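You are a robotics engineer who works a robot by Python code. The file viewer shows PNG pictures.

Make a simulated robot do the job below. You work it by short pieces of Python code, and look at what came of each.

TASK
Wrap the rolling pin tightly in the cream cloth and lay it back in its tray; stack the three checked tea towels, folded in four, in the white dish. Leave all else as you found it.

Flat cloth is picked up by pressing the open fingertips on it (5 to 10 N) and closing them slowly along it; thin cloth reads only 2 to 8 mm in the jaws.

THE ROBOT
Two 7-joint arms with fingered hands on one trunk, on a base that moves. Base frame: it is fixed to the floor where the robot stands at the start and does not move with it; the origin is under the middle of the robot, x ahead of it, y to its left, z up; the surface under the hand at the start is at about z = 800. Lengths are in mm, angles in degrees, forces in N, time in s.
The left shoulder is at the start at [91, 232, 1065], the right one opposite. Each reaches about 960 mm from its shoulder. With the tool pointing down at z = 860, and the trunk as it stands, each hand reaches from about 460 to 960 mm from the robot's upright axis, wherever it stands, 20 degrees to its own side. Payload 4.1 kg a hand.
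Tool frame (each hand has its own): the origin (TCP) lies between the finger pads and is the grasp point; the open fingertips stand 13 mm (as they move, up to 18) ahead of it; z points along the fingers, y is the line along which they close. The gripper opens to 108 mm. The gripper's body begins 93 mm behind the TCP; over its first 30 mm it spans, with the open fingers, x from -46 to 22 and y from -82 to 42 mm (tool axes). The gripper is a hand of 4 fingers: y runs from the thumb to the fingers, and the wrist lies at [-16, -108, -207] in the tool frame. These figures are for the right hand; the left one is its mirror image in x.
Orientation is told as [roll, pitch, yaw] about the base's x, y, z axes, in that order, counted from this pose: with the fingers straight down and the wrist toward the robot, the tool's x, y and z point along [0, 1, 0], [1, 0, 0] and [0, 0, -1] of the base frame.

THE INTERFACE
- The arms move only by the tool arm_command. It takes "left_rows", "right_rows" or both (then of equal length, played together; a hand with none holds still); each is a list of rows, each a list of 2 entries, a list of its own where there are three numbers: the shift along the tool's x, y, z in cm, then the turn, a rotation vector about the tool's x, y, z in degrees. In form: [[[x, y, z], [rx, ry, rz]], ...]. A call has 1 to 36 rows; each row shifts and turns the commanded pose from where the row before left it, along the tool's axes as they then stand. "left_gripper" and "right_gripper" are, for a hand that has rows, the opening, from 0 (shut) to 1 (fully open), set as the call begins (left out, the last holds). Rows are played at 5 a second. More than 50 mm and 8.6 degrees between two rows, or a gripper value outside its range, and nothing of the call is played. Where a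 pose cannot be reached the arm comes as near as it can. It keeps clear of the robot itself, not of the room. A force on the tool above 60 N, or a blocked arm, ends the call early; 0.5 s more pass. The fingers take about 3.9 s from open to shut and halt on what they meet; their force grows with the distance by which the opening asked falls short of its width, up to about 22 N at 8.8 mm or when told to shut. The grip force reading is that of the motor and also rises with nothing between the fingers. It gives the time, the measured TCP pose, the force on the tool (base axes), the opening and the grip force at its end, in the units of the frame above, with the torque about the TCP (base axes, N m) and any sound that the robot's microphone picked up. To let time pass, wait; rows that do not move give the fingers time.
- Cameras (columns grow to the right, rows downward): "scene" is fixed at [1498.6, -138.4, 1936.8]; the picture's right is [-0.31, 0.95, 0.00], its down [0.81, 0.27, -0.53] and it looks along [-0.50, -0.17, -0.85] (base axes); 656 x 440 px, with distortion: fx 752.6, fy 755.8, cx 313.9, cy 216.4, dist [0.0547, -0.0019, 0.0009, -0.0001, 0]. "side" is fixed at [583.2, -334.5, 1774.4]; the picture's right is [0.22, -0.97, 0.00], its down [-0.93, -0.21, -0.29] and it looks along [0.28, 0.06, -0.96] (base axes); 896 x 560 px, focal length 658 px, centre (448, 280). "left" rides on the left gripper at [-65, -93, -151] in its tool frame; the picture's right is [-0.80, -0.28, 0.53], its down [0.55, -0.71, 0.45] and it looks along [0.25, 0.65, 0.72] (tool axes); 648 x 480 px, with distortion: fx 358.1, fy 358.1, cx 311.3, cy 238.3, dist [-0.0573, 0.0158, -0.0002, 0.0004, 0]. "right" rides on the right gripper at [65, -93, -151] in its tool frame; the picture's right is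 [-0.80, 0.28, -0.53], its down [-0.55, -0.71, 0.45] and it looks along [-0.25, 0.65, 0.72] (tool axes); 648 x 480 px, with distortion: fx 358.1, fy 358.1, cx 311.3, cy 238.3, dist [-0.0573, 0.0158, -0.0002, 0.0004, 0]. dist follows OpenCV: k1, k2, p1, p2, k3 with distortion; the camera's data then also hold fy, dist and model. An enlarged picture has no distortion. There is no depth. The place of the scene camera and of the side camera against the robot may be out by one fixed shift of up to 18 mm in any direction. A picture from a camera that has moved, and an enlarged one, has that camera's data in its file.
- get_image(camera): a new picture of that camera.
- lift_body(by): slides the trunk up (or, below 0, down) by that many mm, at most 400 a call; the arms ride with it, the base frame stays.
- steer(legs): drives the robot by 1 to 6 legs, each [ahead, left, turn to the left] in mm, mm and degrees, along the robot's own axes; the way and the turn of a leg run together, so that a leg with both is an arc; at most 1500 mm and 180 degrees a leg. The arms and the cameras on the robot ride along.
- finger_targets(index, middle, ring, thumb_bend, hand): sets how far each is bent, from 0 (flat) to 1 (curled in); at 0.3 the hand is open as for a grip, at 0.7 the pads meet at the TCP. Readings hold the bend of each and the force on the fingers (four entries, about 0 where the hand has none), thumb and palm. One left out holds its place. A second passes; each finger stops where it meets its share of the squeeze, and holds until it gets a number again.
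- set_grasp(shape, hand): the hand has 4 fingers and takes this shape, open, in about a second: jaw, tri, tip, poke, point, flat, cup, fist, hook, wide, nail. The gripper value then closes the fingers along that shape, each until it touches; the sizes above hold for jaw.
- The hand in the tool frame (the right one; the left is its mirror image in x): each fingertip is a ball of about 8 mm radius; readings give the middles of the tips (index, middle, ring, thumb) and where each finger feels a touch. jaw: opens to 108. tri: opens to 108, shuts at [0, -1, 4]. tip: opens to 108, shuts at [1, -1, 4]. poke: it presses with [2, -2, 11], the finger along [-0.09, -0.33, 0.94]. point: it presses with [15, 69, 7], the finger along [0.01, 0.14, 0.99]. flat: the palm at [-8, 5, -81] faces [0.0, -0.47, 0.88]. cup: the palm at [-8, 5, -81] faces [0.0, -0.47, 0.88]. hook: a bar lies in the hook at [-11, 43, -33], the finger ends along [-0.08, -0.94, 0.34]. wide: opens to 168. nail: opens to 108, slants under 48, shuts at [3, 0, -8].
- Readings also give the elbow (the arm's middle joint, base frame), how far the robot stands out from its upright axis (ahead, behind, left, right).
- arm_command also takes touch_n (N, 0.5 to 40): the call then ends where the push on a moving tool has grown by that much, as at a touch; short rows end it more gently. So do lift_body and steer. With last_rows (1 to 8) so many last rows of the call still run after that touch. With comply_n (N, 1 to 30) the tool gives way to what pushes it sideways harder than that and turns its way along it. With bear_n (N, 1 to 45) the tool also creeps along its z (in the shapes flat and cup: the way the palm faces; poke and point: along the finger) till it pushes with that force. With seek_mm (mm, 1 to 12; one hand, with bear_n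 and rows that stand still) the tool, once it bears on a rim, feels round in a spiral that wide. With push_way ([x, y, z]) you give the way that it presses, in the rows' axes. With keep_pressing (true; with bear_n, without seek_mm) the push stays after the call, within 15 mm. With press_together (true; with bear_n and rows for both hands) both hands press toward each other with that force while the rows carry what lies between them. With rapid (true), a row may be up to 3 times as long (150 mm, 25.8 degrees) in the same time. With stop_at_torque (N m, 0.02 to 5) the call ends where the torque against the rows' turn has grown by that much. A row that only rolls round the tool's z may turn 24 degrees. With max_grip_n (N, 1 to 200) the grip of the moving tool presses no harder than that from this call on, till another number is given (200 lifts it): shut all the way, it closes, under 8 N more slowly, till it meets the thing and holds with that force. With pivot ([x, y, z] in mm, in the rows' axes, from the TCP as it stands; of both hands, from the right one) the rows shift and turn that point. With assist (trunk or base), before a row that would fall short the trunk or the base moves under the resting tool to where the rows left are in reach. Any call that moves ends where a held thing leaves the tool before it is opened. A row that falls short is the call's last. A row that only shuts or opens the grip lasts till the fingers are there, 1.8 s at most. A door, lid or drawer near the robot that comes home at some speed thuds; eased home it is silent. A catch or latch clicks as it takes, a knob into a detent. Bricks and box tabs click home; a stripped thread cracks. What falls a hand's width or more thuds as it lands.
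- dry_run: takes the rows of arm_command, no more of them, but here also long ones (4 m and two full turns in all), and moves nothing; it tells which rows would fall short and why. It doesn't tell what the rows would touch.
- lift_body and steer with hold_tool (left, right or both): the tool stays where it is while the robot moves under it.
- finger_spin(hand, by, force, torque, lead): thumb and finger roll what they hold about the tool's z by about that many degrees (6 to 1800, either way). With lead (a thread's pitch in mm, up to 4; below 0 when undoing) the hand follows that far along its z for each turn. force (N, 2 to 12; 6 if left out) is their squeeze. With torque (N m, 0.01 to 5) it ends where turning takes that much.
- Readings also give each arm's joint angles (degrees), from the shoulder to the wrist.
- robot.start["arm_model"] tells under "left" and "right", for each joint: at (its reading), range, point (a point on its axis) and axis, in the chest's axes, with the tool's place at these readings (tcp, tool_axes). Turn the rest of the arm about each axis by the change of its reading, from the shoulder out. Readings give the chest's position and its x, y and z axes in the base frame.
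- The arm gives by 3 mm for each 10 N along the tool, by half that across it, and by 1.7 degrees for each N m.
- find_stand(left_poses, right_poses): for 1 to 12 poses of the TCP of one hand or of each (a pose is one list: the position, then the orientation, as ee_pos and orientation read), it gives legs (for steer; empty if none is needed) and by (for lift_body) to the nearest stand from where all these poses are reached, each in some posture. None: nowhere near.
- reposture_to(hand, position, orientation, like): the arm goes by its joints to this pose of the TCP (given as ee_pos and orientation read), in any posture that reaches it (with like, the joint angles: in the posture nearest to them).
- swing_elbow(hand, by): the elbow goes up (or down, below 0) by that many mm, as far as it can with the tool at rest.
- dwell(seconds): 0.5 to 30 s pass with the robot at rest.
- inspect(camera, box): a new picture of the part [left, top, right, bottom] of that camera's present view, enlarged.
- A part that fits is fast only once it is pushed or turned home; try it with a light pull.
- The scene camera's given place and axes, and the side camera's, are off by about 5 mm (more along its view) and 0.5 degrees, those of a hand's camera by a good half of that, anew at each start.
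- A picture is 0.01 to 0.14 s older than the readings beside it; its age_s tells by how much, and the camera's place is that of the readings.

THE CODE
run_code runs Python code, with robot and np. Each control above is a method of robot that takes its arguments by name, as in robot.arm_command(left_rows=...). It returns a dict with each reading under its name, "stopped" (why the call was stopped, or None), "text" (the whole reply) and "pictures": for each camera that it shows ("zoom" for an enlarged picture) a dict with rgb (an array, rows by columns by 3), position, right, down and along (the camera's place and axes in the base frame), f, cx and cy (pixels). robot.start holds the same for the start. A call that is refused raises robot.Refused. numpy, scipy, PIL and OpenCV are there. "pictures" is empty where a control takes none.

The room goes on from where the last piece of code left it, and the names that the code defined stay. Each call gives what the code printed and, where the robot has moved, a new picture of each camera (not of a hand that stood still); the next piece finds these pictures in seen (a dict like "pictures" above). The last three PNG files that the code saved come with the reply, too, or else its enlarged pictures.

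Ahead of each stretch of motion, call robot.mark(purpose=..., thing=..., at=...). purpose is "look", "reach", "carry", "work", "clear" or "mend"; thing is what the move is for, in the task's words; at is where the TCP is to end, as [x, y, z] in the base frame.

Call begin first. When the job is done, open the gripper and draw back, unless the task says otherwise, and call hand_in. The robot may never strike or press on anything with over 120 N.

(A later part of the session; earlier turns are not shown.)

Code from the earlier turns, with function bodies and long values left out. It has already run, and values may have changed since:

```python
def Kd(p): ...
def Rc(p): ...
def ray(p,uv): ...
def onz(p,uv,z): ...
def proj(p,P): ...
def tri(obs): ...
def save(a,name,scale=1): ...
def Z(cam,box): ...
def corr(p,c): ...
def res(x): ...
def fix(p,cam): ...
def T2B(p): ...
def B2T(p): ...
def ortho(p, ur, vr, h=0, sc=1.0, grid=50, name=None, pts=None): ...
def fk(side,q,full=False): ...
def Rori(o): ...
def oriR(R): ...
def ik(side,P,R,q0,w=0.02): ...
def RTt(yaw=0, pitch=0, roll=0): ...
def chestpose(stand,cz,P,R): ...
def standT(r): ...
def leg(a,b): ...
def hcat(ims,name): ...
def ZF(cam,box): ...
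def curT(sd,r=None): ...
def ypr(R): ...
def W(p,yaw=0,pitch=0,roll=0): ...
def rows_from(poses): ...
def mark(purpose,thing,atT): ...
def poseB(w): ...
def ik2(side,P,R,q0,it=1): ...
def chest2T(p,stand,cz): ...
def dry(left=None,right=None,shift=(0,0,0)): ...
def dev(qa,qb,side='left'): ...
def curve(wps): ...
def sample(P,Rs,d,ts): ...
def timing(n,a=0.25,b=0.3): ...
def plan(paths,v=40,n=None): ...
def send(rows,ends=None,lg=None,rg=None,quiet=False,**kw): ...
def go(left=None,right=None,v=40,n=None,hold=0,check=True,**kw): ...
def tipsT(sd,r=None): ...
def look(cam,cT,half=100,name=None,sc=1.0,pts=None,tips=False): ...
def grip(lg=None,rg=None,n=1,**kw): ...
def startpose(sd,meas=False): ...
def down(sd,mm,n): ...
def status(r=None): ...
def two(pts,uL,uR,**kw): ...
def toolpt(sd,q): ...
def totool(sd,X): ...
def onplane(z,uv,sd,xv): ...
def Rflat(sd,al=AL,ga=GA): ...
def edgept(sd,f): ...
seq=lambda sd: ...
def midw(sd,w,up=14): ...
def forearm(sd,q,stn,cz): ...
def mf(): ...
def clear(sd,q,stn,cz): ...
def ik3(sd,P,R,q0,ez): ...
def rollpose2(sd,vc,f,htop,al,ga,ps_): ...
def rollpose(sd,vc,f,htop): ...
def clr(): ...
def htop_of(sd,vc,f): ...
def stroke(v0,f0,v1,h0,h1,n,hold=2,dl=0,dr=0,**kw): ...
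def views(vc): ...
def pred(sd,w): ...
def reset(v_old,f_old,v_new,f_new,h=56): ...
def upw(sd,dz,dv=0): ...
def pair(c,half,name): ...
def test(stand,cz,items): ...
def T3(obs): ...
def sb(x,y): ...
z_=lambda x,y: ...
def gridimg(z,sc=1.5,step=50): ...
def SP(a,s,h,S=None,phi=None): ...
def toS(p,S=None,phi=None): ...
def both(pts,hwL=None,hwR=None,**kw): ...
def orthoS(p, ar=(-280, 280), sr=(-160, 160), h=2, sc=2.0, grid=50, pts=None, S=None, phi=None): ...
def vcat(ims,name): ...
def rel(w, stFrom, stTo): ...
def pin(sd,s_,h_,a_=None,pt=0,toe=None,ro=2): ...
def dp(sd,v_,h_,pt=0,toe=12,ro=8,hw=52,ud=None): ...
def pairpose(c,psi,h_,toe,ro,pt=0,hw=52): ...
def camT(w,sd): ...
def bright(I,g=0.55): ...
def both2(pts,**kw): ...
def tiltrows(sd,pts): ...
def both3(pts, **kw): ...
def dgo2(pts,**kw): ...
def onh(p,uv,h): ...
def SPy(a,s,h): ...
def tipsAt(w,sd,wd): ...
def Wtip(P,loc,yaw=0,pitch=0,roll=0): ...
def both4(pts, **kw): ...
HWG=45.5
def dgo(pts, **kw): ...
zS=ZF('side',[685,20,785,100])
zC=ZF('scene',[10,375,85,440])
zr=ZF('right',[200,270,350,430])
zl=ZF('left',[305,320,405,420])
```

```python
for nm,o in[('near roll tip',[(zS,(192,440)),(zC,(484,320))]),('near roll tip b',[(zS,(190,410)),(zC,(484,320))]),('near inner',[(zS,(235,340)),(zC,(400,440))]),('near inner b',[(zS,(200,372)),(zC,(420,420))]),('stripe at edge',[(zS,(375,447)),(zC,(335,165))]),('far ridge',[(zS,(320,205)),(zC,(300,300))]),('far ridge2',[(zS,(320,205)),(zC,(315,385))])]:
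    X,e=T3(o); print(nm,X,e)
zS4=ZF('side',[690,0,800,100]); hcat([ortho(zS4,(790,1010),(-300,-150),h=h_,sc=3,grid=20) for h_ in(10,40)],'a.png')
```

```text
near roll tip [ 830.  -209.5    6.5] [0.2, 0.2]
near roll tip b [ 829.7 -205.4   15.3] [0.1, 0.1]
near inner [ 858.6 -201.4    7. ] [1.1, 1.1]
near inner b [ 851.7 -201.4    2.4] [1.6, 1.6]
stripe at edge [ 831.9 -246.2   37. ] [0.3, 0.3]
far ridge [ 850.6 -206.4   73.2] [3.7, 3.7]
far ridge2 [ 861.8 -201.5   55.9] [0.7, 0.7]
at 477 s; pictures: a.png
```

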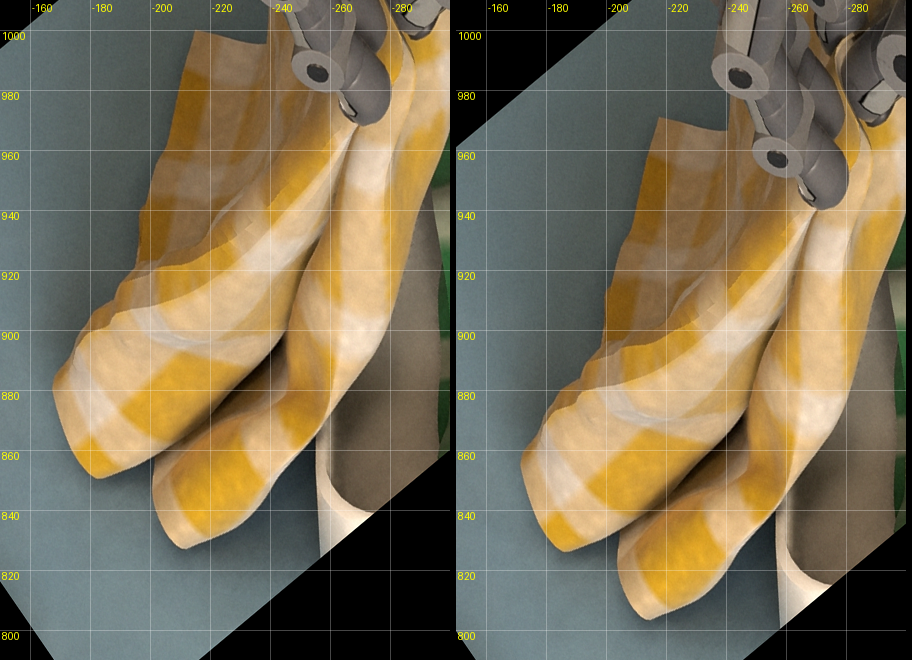

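```python
mark('mend','yellow tea towel',(868,-168,222))
r=dgo([(-245,196,15,898),(-195,222,14,882),(-168,222,13,868)],v=20)
zl=ZF('left',[250,150,620,480]); zr=ZF('right',[20,170,380,480]); zS=ZF('side',[640,0,800,120]); zC=ZF('scene',[0,340,130,440])
hcat([bright(gridimg(zl,1),0.8),bright(gridimg(zr,1),0.6)],'a.png'); hcat([gridimg(zS,1),bright(gridimg(zC,1),0.7)],'b.png')
```

```text
t 479.1 stopped None stand [  917.5 -1047.1    90.4] cz 1277.5
left [ 823.  -167.6  222. ] [-14.1  13.2  -9. ] F [ 2.7 -1.2 -0.5] Tq(tool,Ncm) [-31.1  14.9 -30. ] w 0.0 g 22.1 ff [0.1, 0.2, 0.0, 0.0, 0.1, 0.1] q [ 60.  24. -39.  66.  39. -53.  30.]
    tips [[-13.0, 5.2, 4.6], [10.2, 5.7, 5.1], [26.8, 0.8, 0.4], [-2.2, -4.4, 1.4]] touch None
right [ 913.2 -166.9  222.3] [14.1 13.3  9.2] F [0.5 0.7 0. ] Tq(tool,Ncm) [ 17.9  22.  -15.8] w 0.0 g 21.7 ff [0.0, 0.0, 0.1, 0.0, 0.0, 0.0] q [ 82.  28. -89.  64.  50. -32.  69.]
    tips [[7.8, 5.9, 5.4], [-9.4, 9.5, 5.7], [-26.9, 1.0, 0.0], [1.4, -8.0, 2.6]] touch None
at 479 s; pictures: scene, right, left, side, a.png, b.png
```

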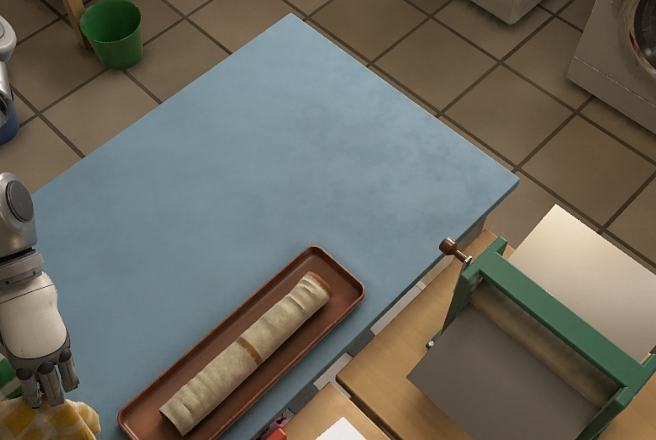

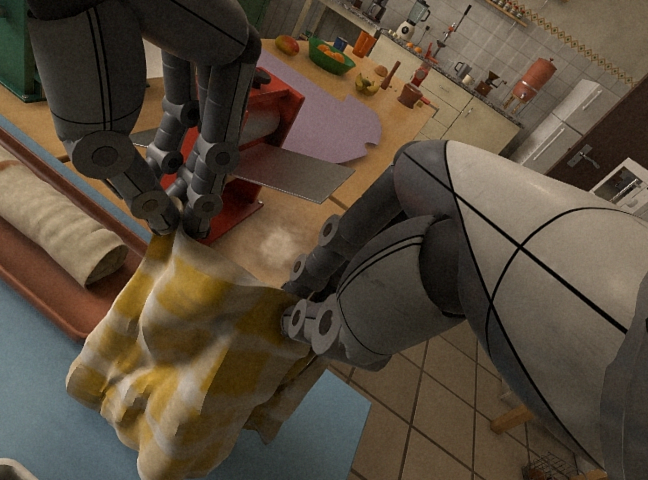

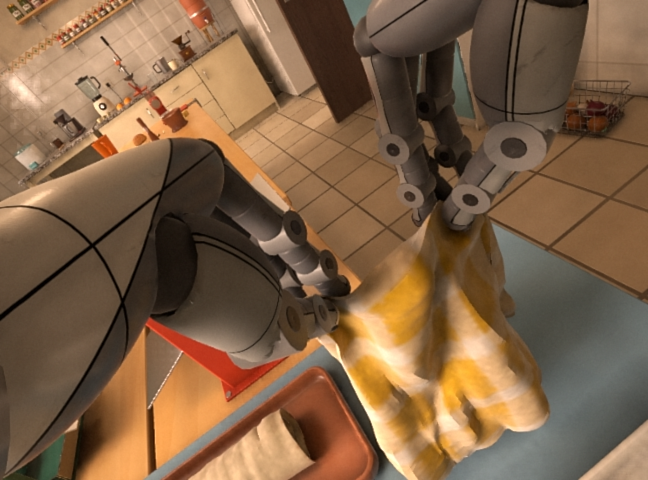

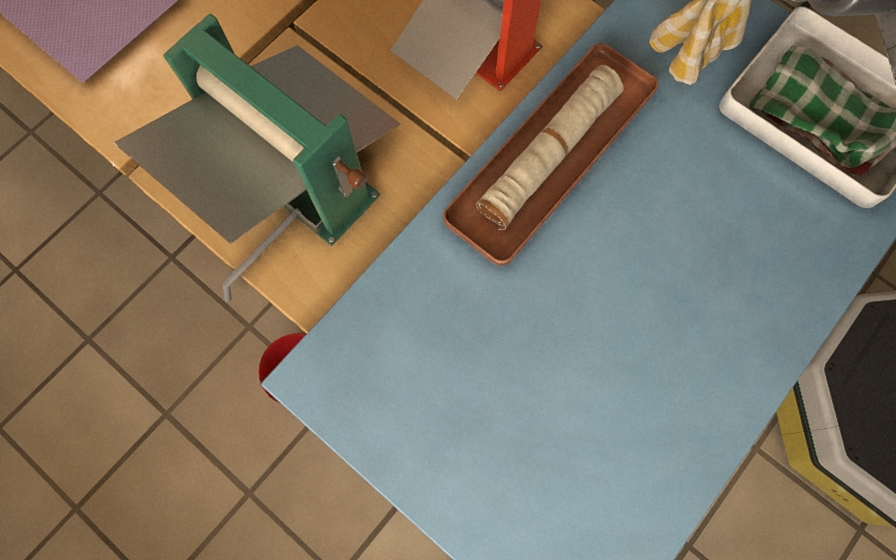

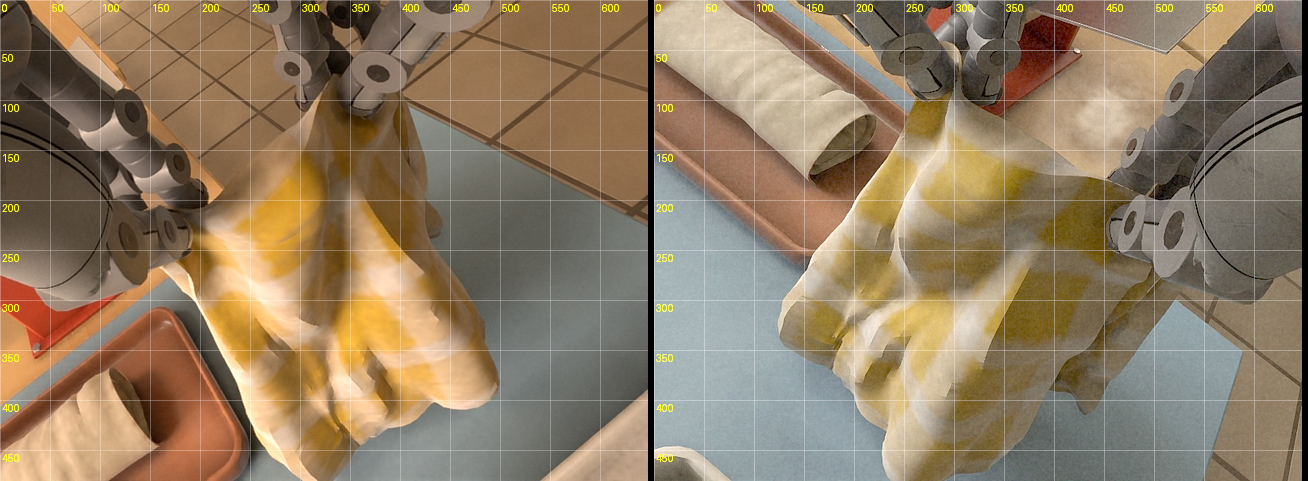

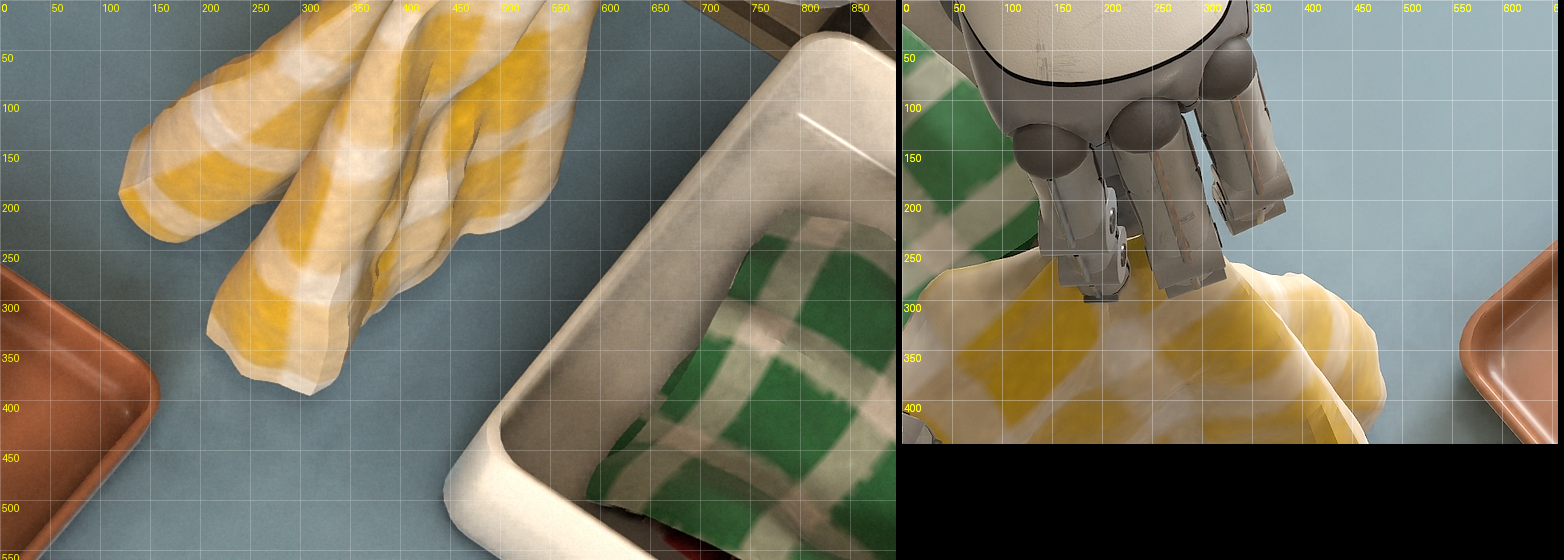

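```python
r=dgo([(-166,202,13,872),(-166,189,13,890),(-168,185,13,930)],v=12)
zl=ZF('left',[250,150,620,480]); zr=ZF('right',[20,170,380,480]); zS=ZF('side',[650,0,810,110]); zC=ZF('scene',[0,340,130,440])
hcat([bright(gridimg(zl,1),0.8),bright(gridimg(zr,1),0.6)],'a.png'); hcat([gridimg(zS,1),bright(gridimg(zC,1),0.7)],'b.png')
```

```text
t 482.3 stopped None stand [  917.5 -1047.1    90.4] cz 1277.8
left [ 884.7 -168.6  184.1] [-14.1  12.6  -8.8] F [ 1.7 -1.2  0. ] Tq(tool,Ncm) [-12.4  -2.5 -13.2] w 0.0 g 22.0 ff [0.1, 0.0, 0.0, 0.1, 0.0, 0.0] q [ 61.  17. -42.  60.  34. -49.  34.]
    tips [[-13.0, 5.2, 4.6], [10.2, 5.7, 5.1], [26.8, 0.8, 0.4], [-2.2, -4.4, 1.4]] touch None
right [ 975.7 -168.4  184.8] [14.1 12.9  9. ] F [-1.6  0.4  1. ] Tq(tool,Ncm) [43.9 22.   0.6] w 0.0 g 22.0 ff [0.0, 0.0, 0.1, 0.2, 0.0, 0.1] q [ 78.  33. -90.  66.  49. -27.  67.]
    tips [[7.8, 5.9, 5.4], [-9.4, 9.5, 5.7], [-26.9, 1.0, 0.0], [1.4, -8.0, 2.6]] touch None
at 483 s; pictures: scene, right, left, side, a.png, b.png
```

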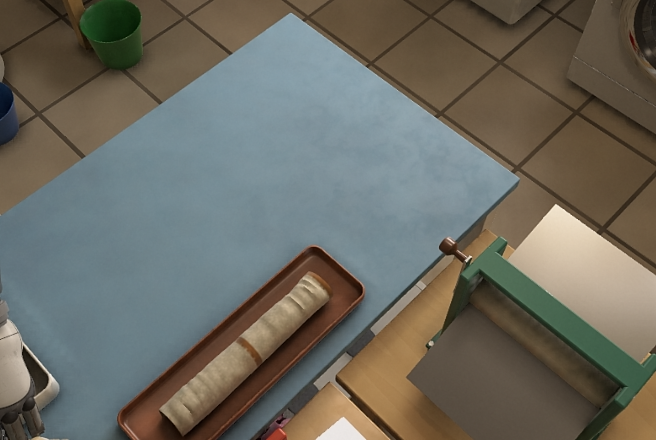

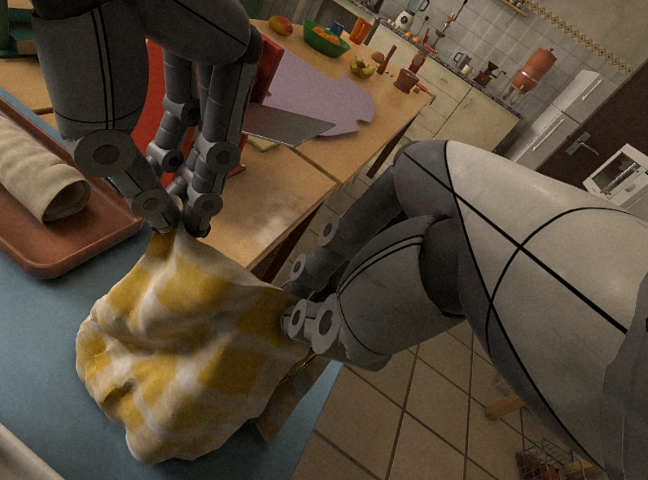

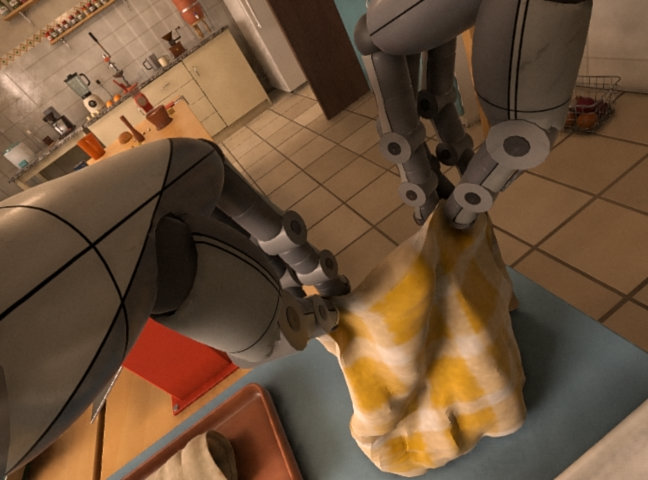

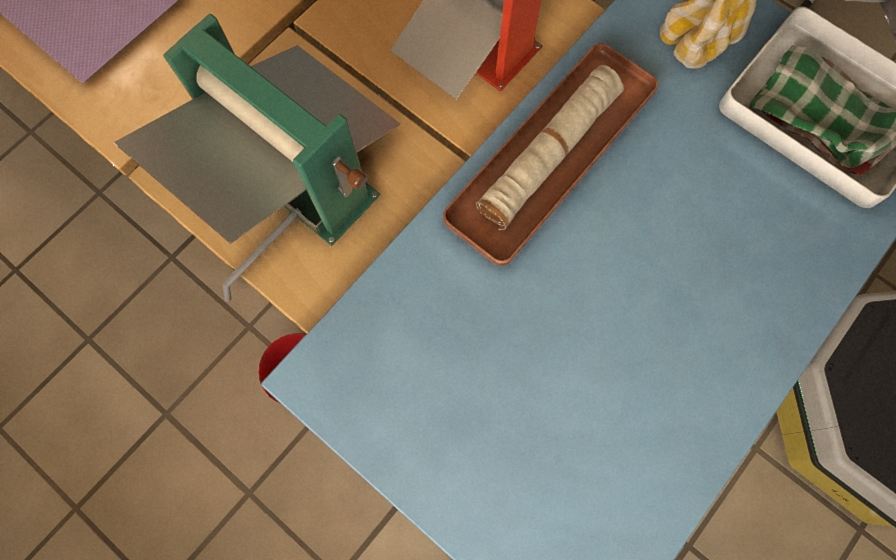

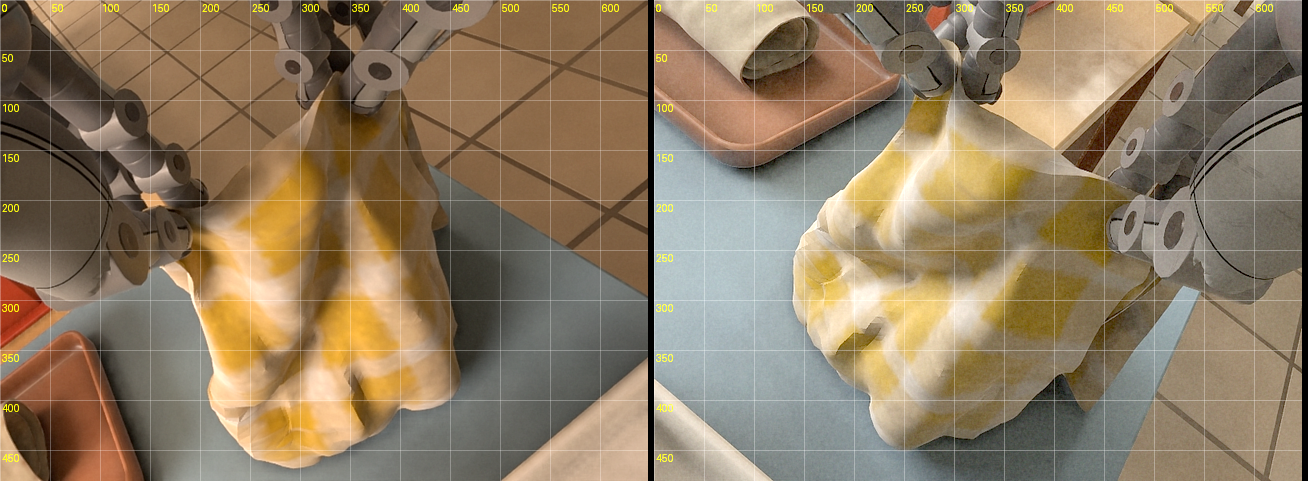

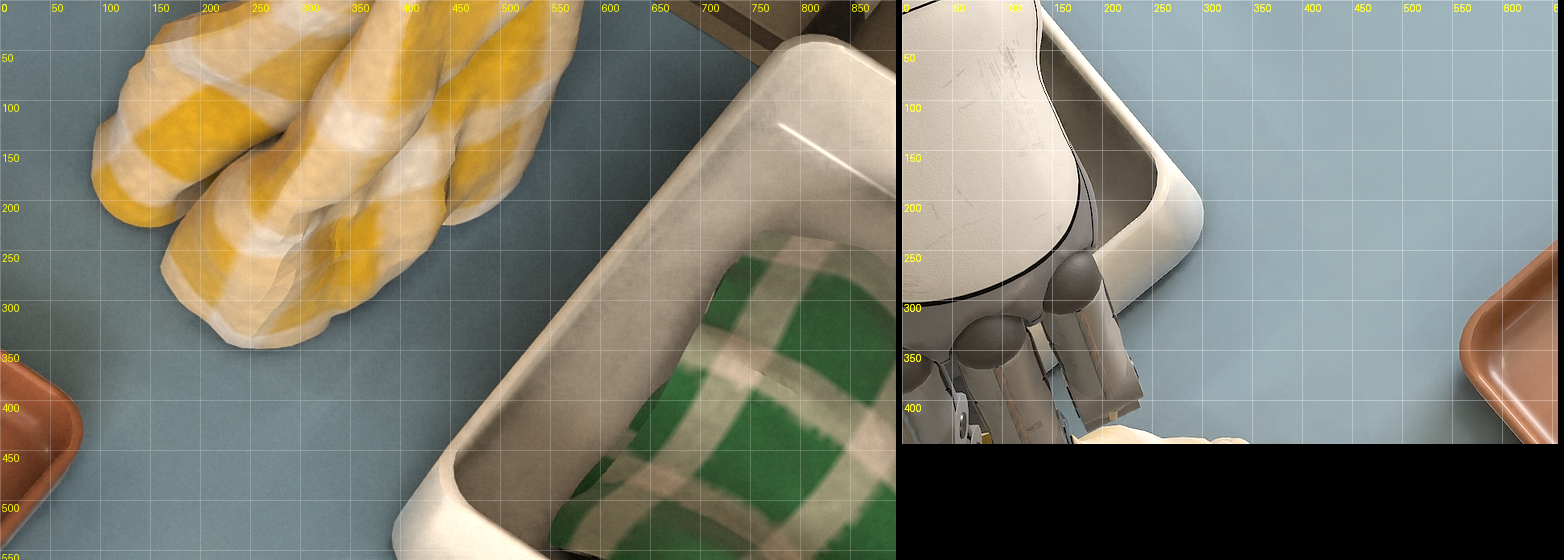

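```python
mark('carry','yellow tea towel',(908,-455,75))
r=dgo([(-186,198,14,922),(-235,190,15,914),(-290,184,15,910),(-335,184,15,908)],v=18)
zl=ZF('left',[250,150,600,480]); zr=ZF('right',[40,150,380,480]); zS=ZF('side',[700,10,860,130]); zC=ZF('scene',[0,340,90,440])
hcat([bright(gridimg(zl,1),0.8),bright(gridimg(zr,1),0.6)],'a.png'); hcat([gridimg(zS,1),bright(gridimg(zC,1),0.7)],'b.png')
```

```text
t 485.9 stopped None stand [  917.5 -1047.1    90.4] cz 1278.1
left [ 861.9 -334.9  183.9] [-14.   15.3  -9.1] F [ 2.9  1.7 -0.4] Tq(tool,Ncm) [ 6.6 24.9  3.7] w 0.0 g 21.9 ff [0.0, 0.0, 0.0, 0.1, 0.0, 0.1] q [ 39.  27. -41. 104.  18. -66.  48.]
    tips [[-13.0, 5.2, 4.6], [10.2, 5.7, 5.1], [26.8, 0.8, 0.4], [-2.2, -4.4, 1.4]] touch None
right [ 953.  -335.7  184.4] [13.7 15.1  9. ] F [-0.2  0.6  1. ] Tq(tool,Ncm) [ 12.6  49.9 -14.8] w 0.0 g 21.9 ff [0.0, 0.0, 0.0, 0.0, 0.0, 0.0] q [ 66.  45. -83. 105.  18. -51.  91.]
    tips [[7.8, 5.9, 5.4], [-10.5, 7.8, 5.9], [-26.9, 1.0, 0.0], [1.4, -8.0, 2.6]] touch None
at 486 s; pictures: scene, right, left, side, a.png, b.png
```

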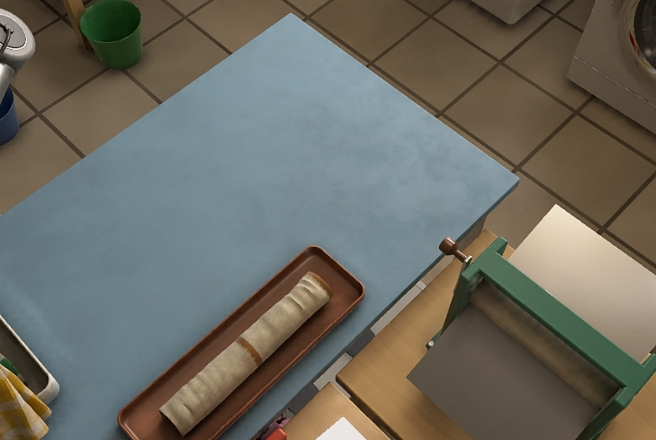

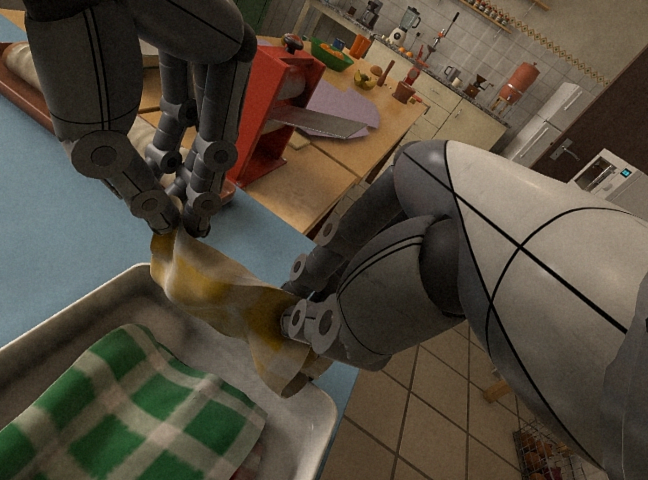

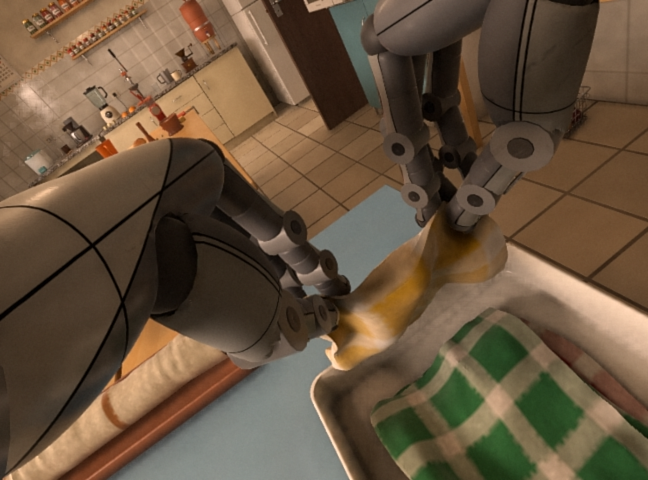

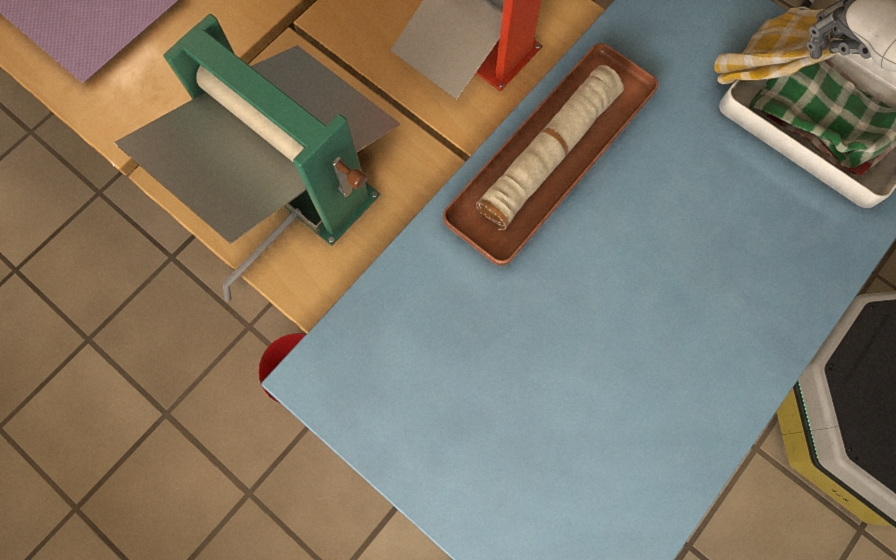

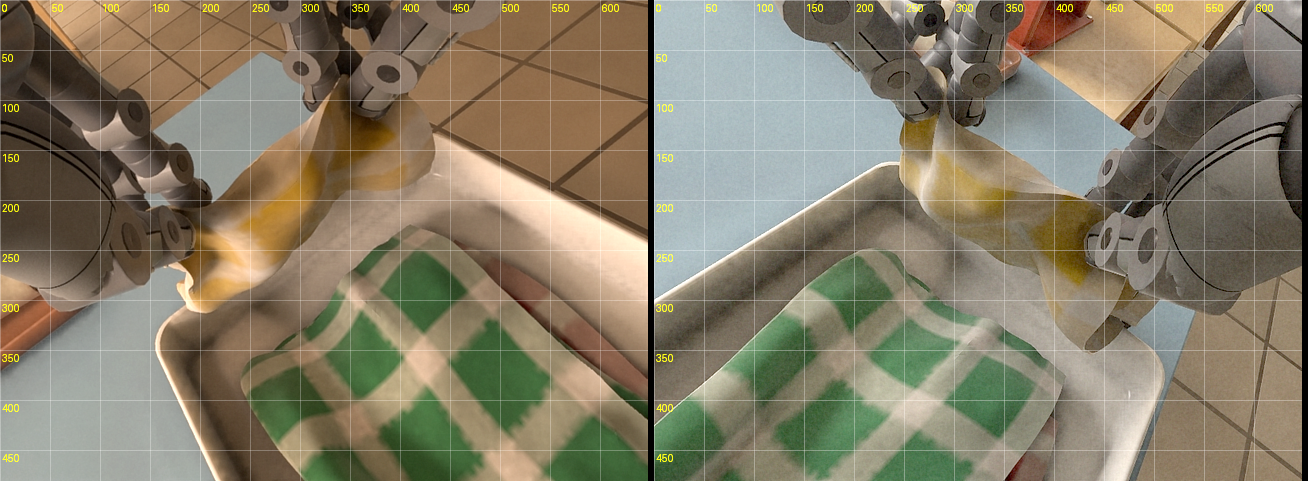

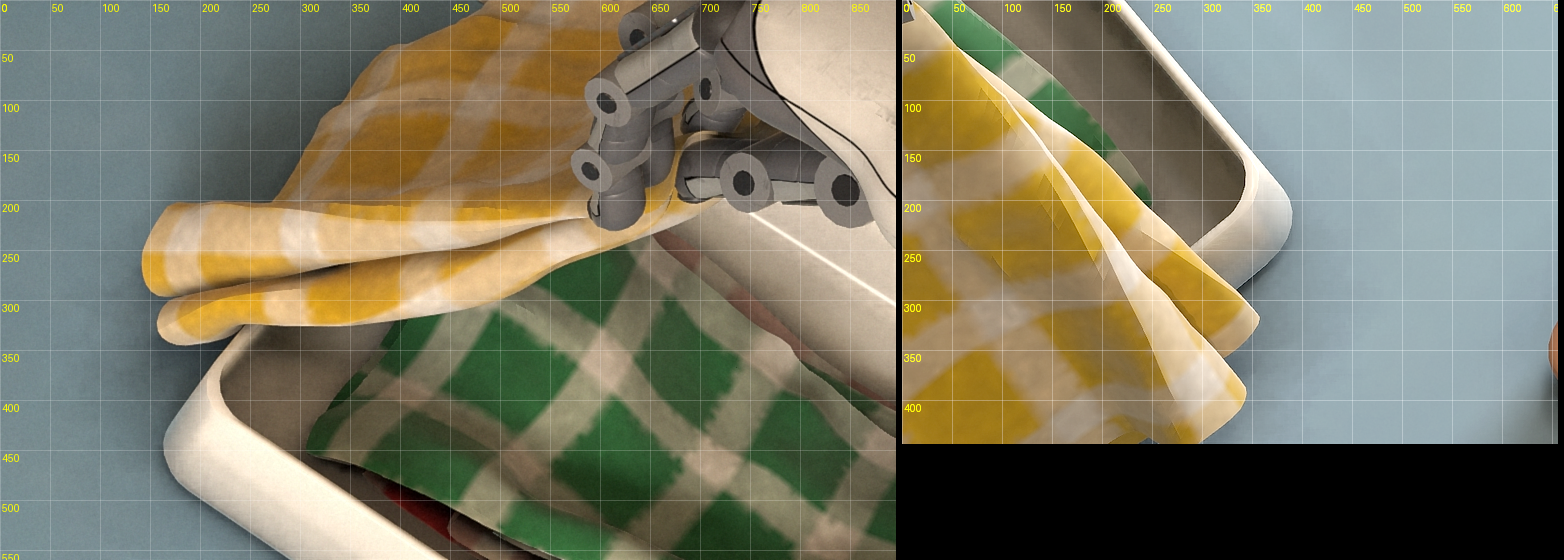

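```python
r=dgo([(-365,176,14,910),(-395,160,14,912)],v=14)
zl=ZF('left',[250,150,600,480]); zr=ZF('right',[40,150,380,480]); zS=ZF('side',[720,20,880,140]); zC=ZF('scene',[0,340,90,440])
hcat([bright(gridimg(zl,1),0.8),bright(gridimg(zr,1),0.6)],'a.png'); hcat([gridimg(zS,1),bright(gridimg(zC,1),0.7)],'b.png')
```

```text
t 487.9 stopped None stand [  917.5 -1047.1    90.4] cz 1278.3
left [ 867.2 -395.   160.8] [-13.9  14.1  -9.2] F [ 1.5  1.5 -0.2] Tq(tool,Ncm) [ 19.1  11.4 -15.8] w 0.0 g 22.0 ff [0.1, 0.0, 0.0, 0.1, 0.0, 0.0] q [ 33.  27. -43. 113.  13. -71.  51.]
    tips [[-13.0, 5.2, 4.6], [10.2, 5.7, 5.1], [26.8, 0.8, 0.4], [-2.2, -4.4, 1.4]] touch None
right [ 958.  -395.1  159.7] [13.8 13.9  9. ] F [-0.7  0.3  0. ] Tq(tool,Ncm) [ 21.9  48.3 -17.8] w 0.0 g 22.4 ff [0.0, 0.0, 0.0, 0.0, 0.0, 0.0] q [ 61.  47. -84. 114.  12. -56.  94.]
    tips [[7.8, 5.9, 5.4], [-9.9, 8.7, 6.0], [-26.9, 1.0, 0.0], [1.4, -8.0, 2.6]] touch None
at 488 s; pictures: scene, right, left, side, a.png, b.png
```

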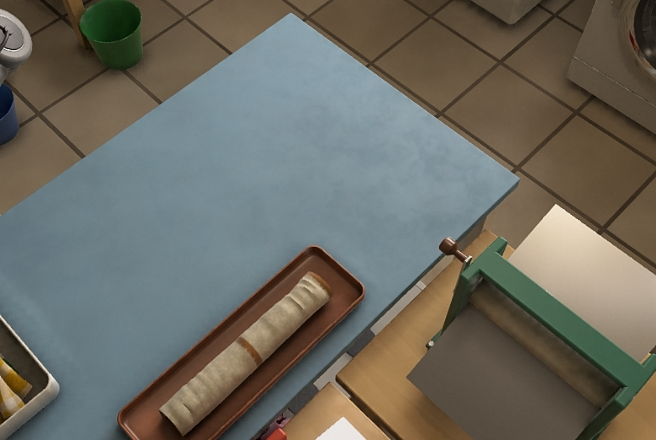

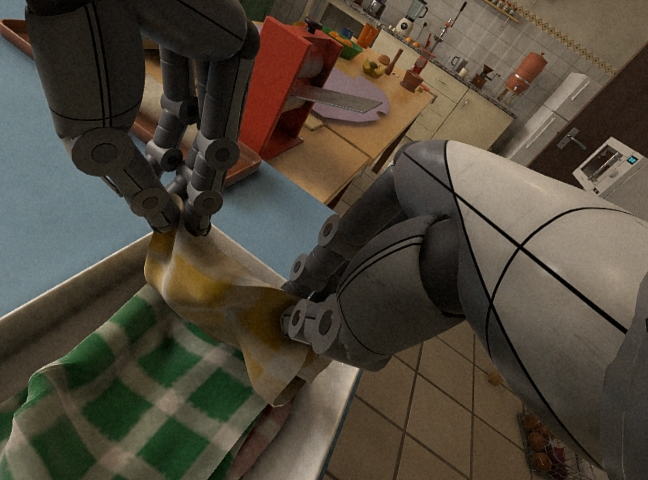

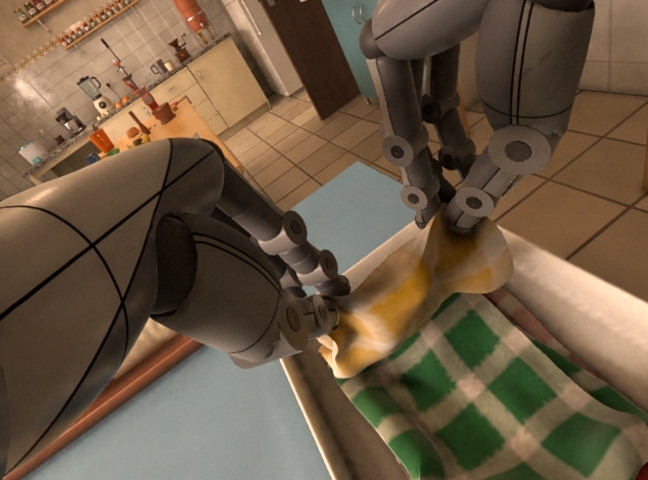

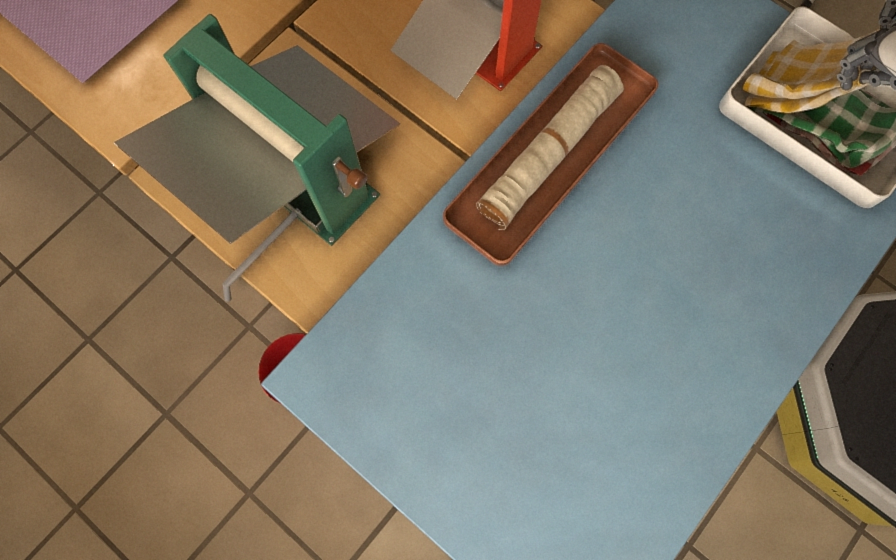

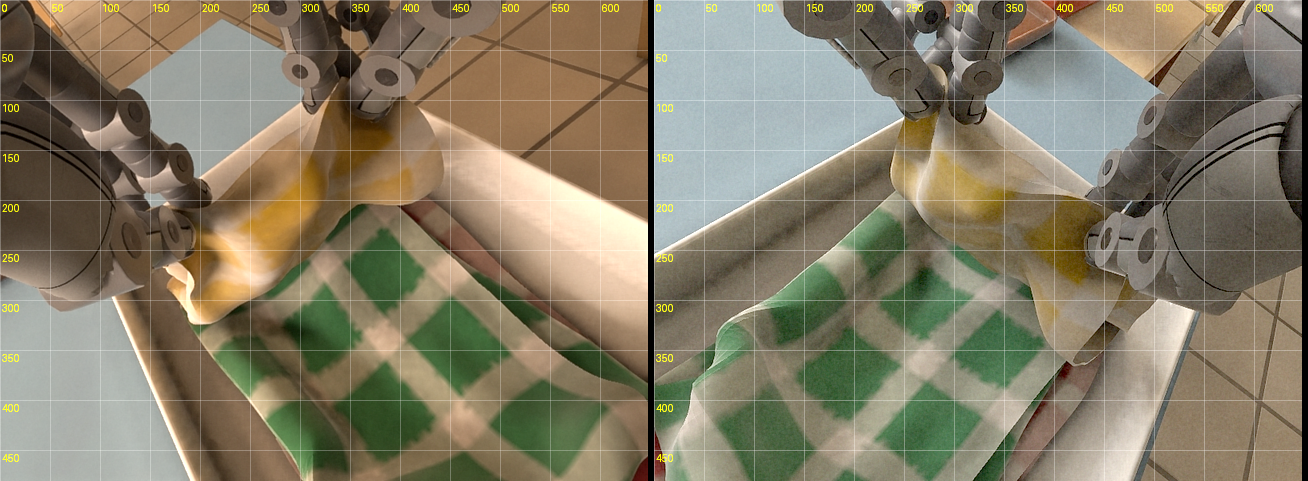

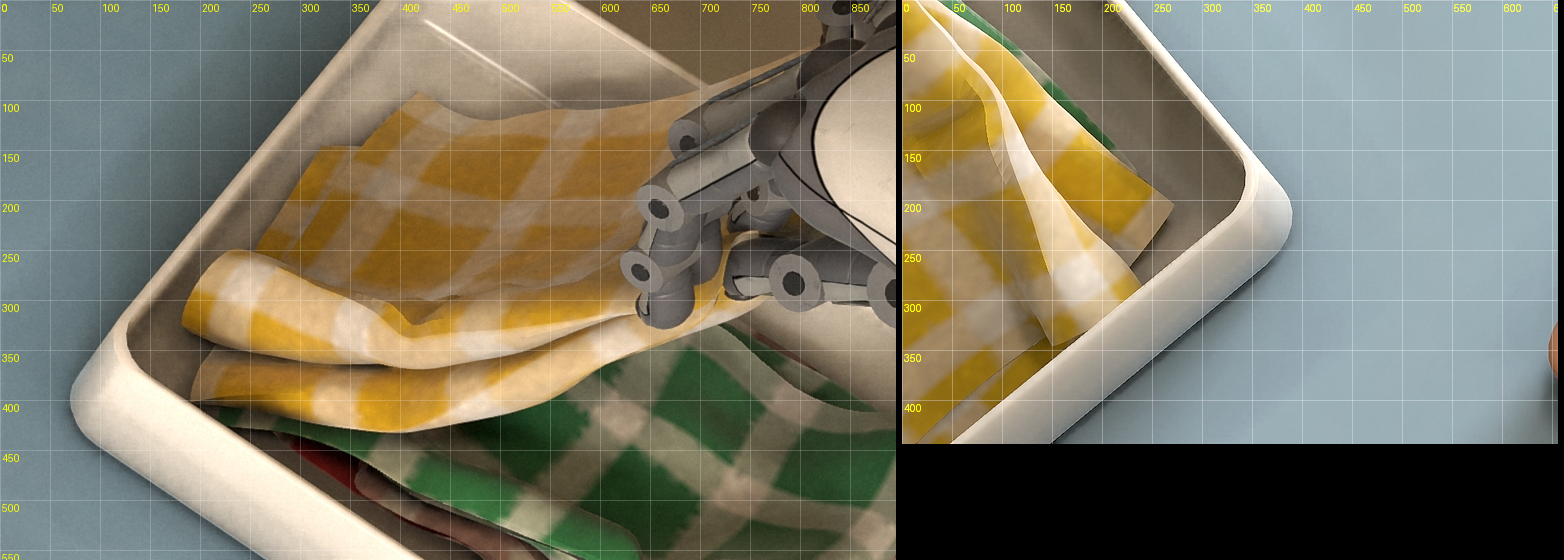

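```python
zS5=ZF('side',[735,55,815,125]); zC5=ZF('scene',[0,355,55,425])
hcat([gridimg(zS5,1),bright(gridimg(zC5,1),0.7)],'b.png')
for nm,o in[('lower left corner',[(zS,(191,401)),(zC,(272,203))]),('lower inner',[(zS,(212,346)),(zC,(226,265))]),('upper left',[(zS,(183,322)),(zC,(240,285))]),('upper arch',[(zS,(232,251)),(zC,(150,345))])]:
    X,e=T3(o); print(nm,X,e)
hcat([ortho(zS,(810,1030),(-420,-250),h=25,sc=3,grid=20)],'a.png')
```

```text
lower left corner [ 838.3 -293.4   12.2] [0.1, 0.1]
lower inner [ 861.9 -286.7   11.8] [0.3, 0.3]
upper left [ 861.6 -274.5   15.4] [0.9, 0.9]
upper arch [ 893.1 -273.5   22.3] [2.5, 2.5]
at 488 s; pictures: b.png, a.png
```

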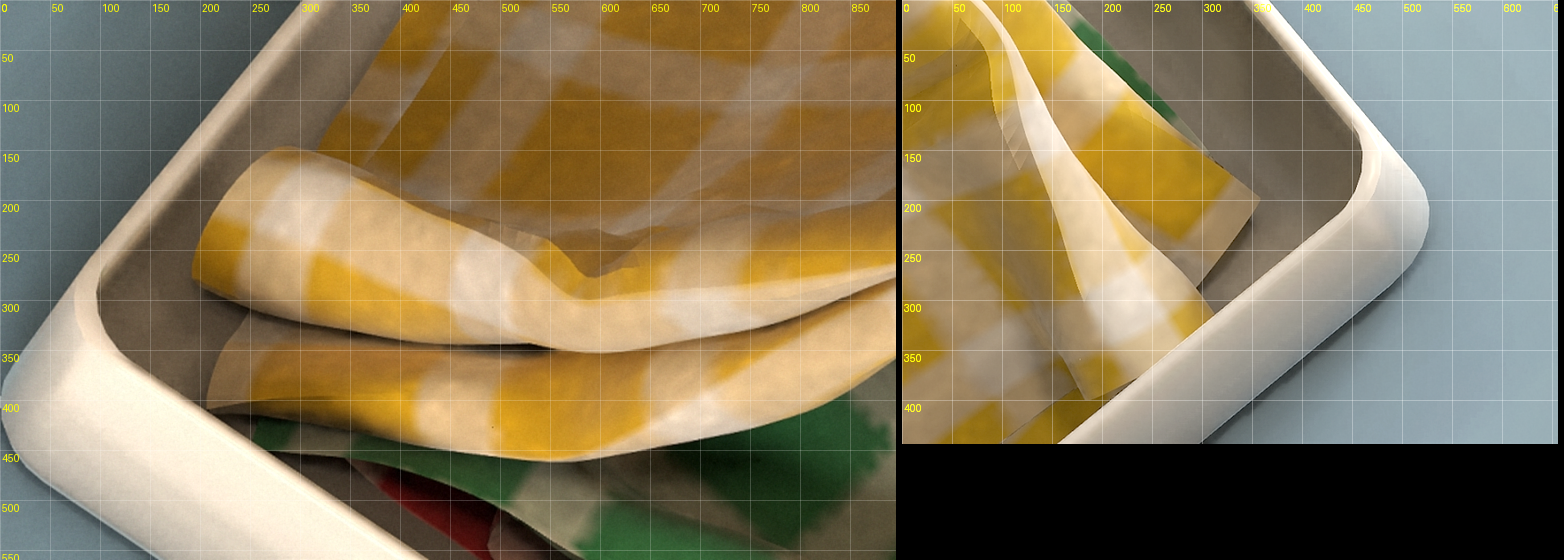

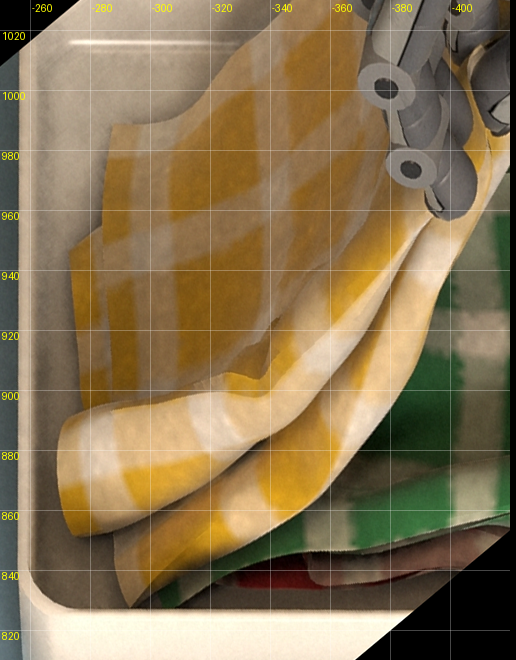

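```python
r=dgo([(-426,130,12,912),(-449,96,10,912),(-458,74,8,912)],v=14)
zl=ZF('left',[230,100,620,450]); zr=ZF('right',[30,100,420,450]); zS=ZF('side',[725,25,896,180]); zC=ZF('scene',[0,340,90,440])
hcat([bright(gridimg(zl,1),0.8),bright(gridimg(zr,1),0.6)],'a.png'); hcat([gridimg(zS,1),bright(gridimg(zC,1),0.7)],'b.png')
```

```text
t 490.6 stopped None stand [  917.5 -1047.1    90.4] cz 1278.0
left [ 866.  -459.5   74. ] [-14.    7.9  -8.6] F [3.  0.4 0.8] Tq(tool,Ncm) [  3.9  33.9 -10.1] w 0.0 g 21.9 ff [0.0, 0.0, 0.0, 0.0, 0.1, 0.1] q [ 24.  26. -48. 114.   8. -70.  52.]
    tips [[-12.8, 5.9, 4.4], [10.2, 5.7, 5.1], [26.8, 0.8, 0.4], [-2.2, -4.4, 1.4]] touch None
right [ 957.2 -458.3   75.2] [14.2  8.2  9. ] F [-1.5  0.1 -0.4] Tq(tool,Ncm) [ 14.   38.6 -35.1] w 0.0 g 21.7 ff [0.0, 0.1, 0.0, 0.0, 0.0, 0.0] q [ 54.  45. -88. 114.   7. -58.  97.]
    tips [[7.8, 5.9, 5.4], [-9.9, 8.7, 6.0], [-26.9, 1.0, 0.0], [1.4, -8.0, 2.6]] touch None
at 491 s; pictures: scene, right, left, side, a.png, b.png
```

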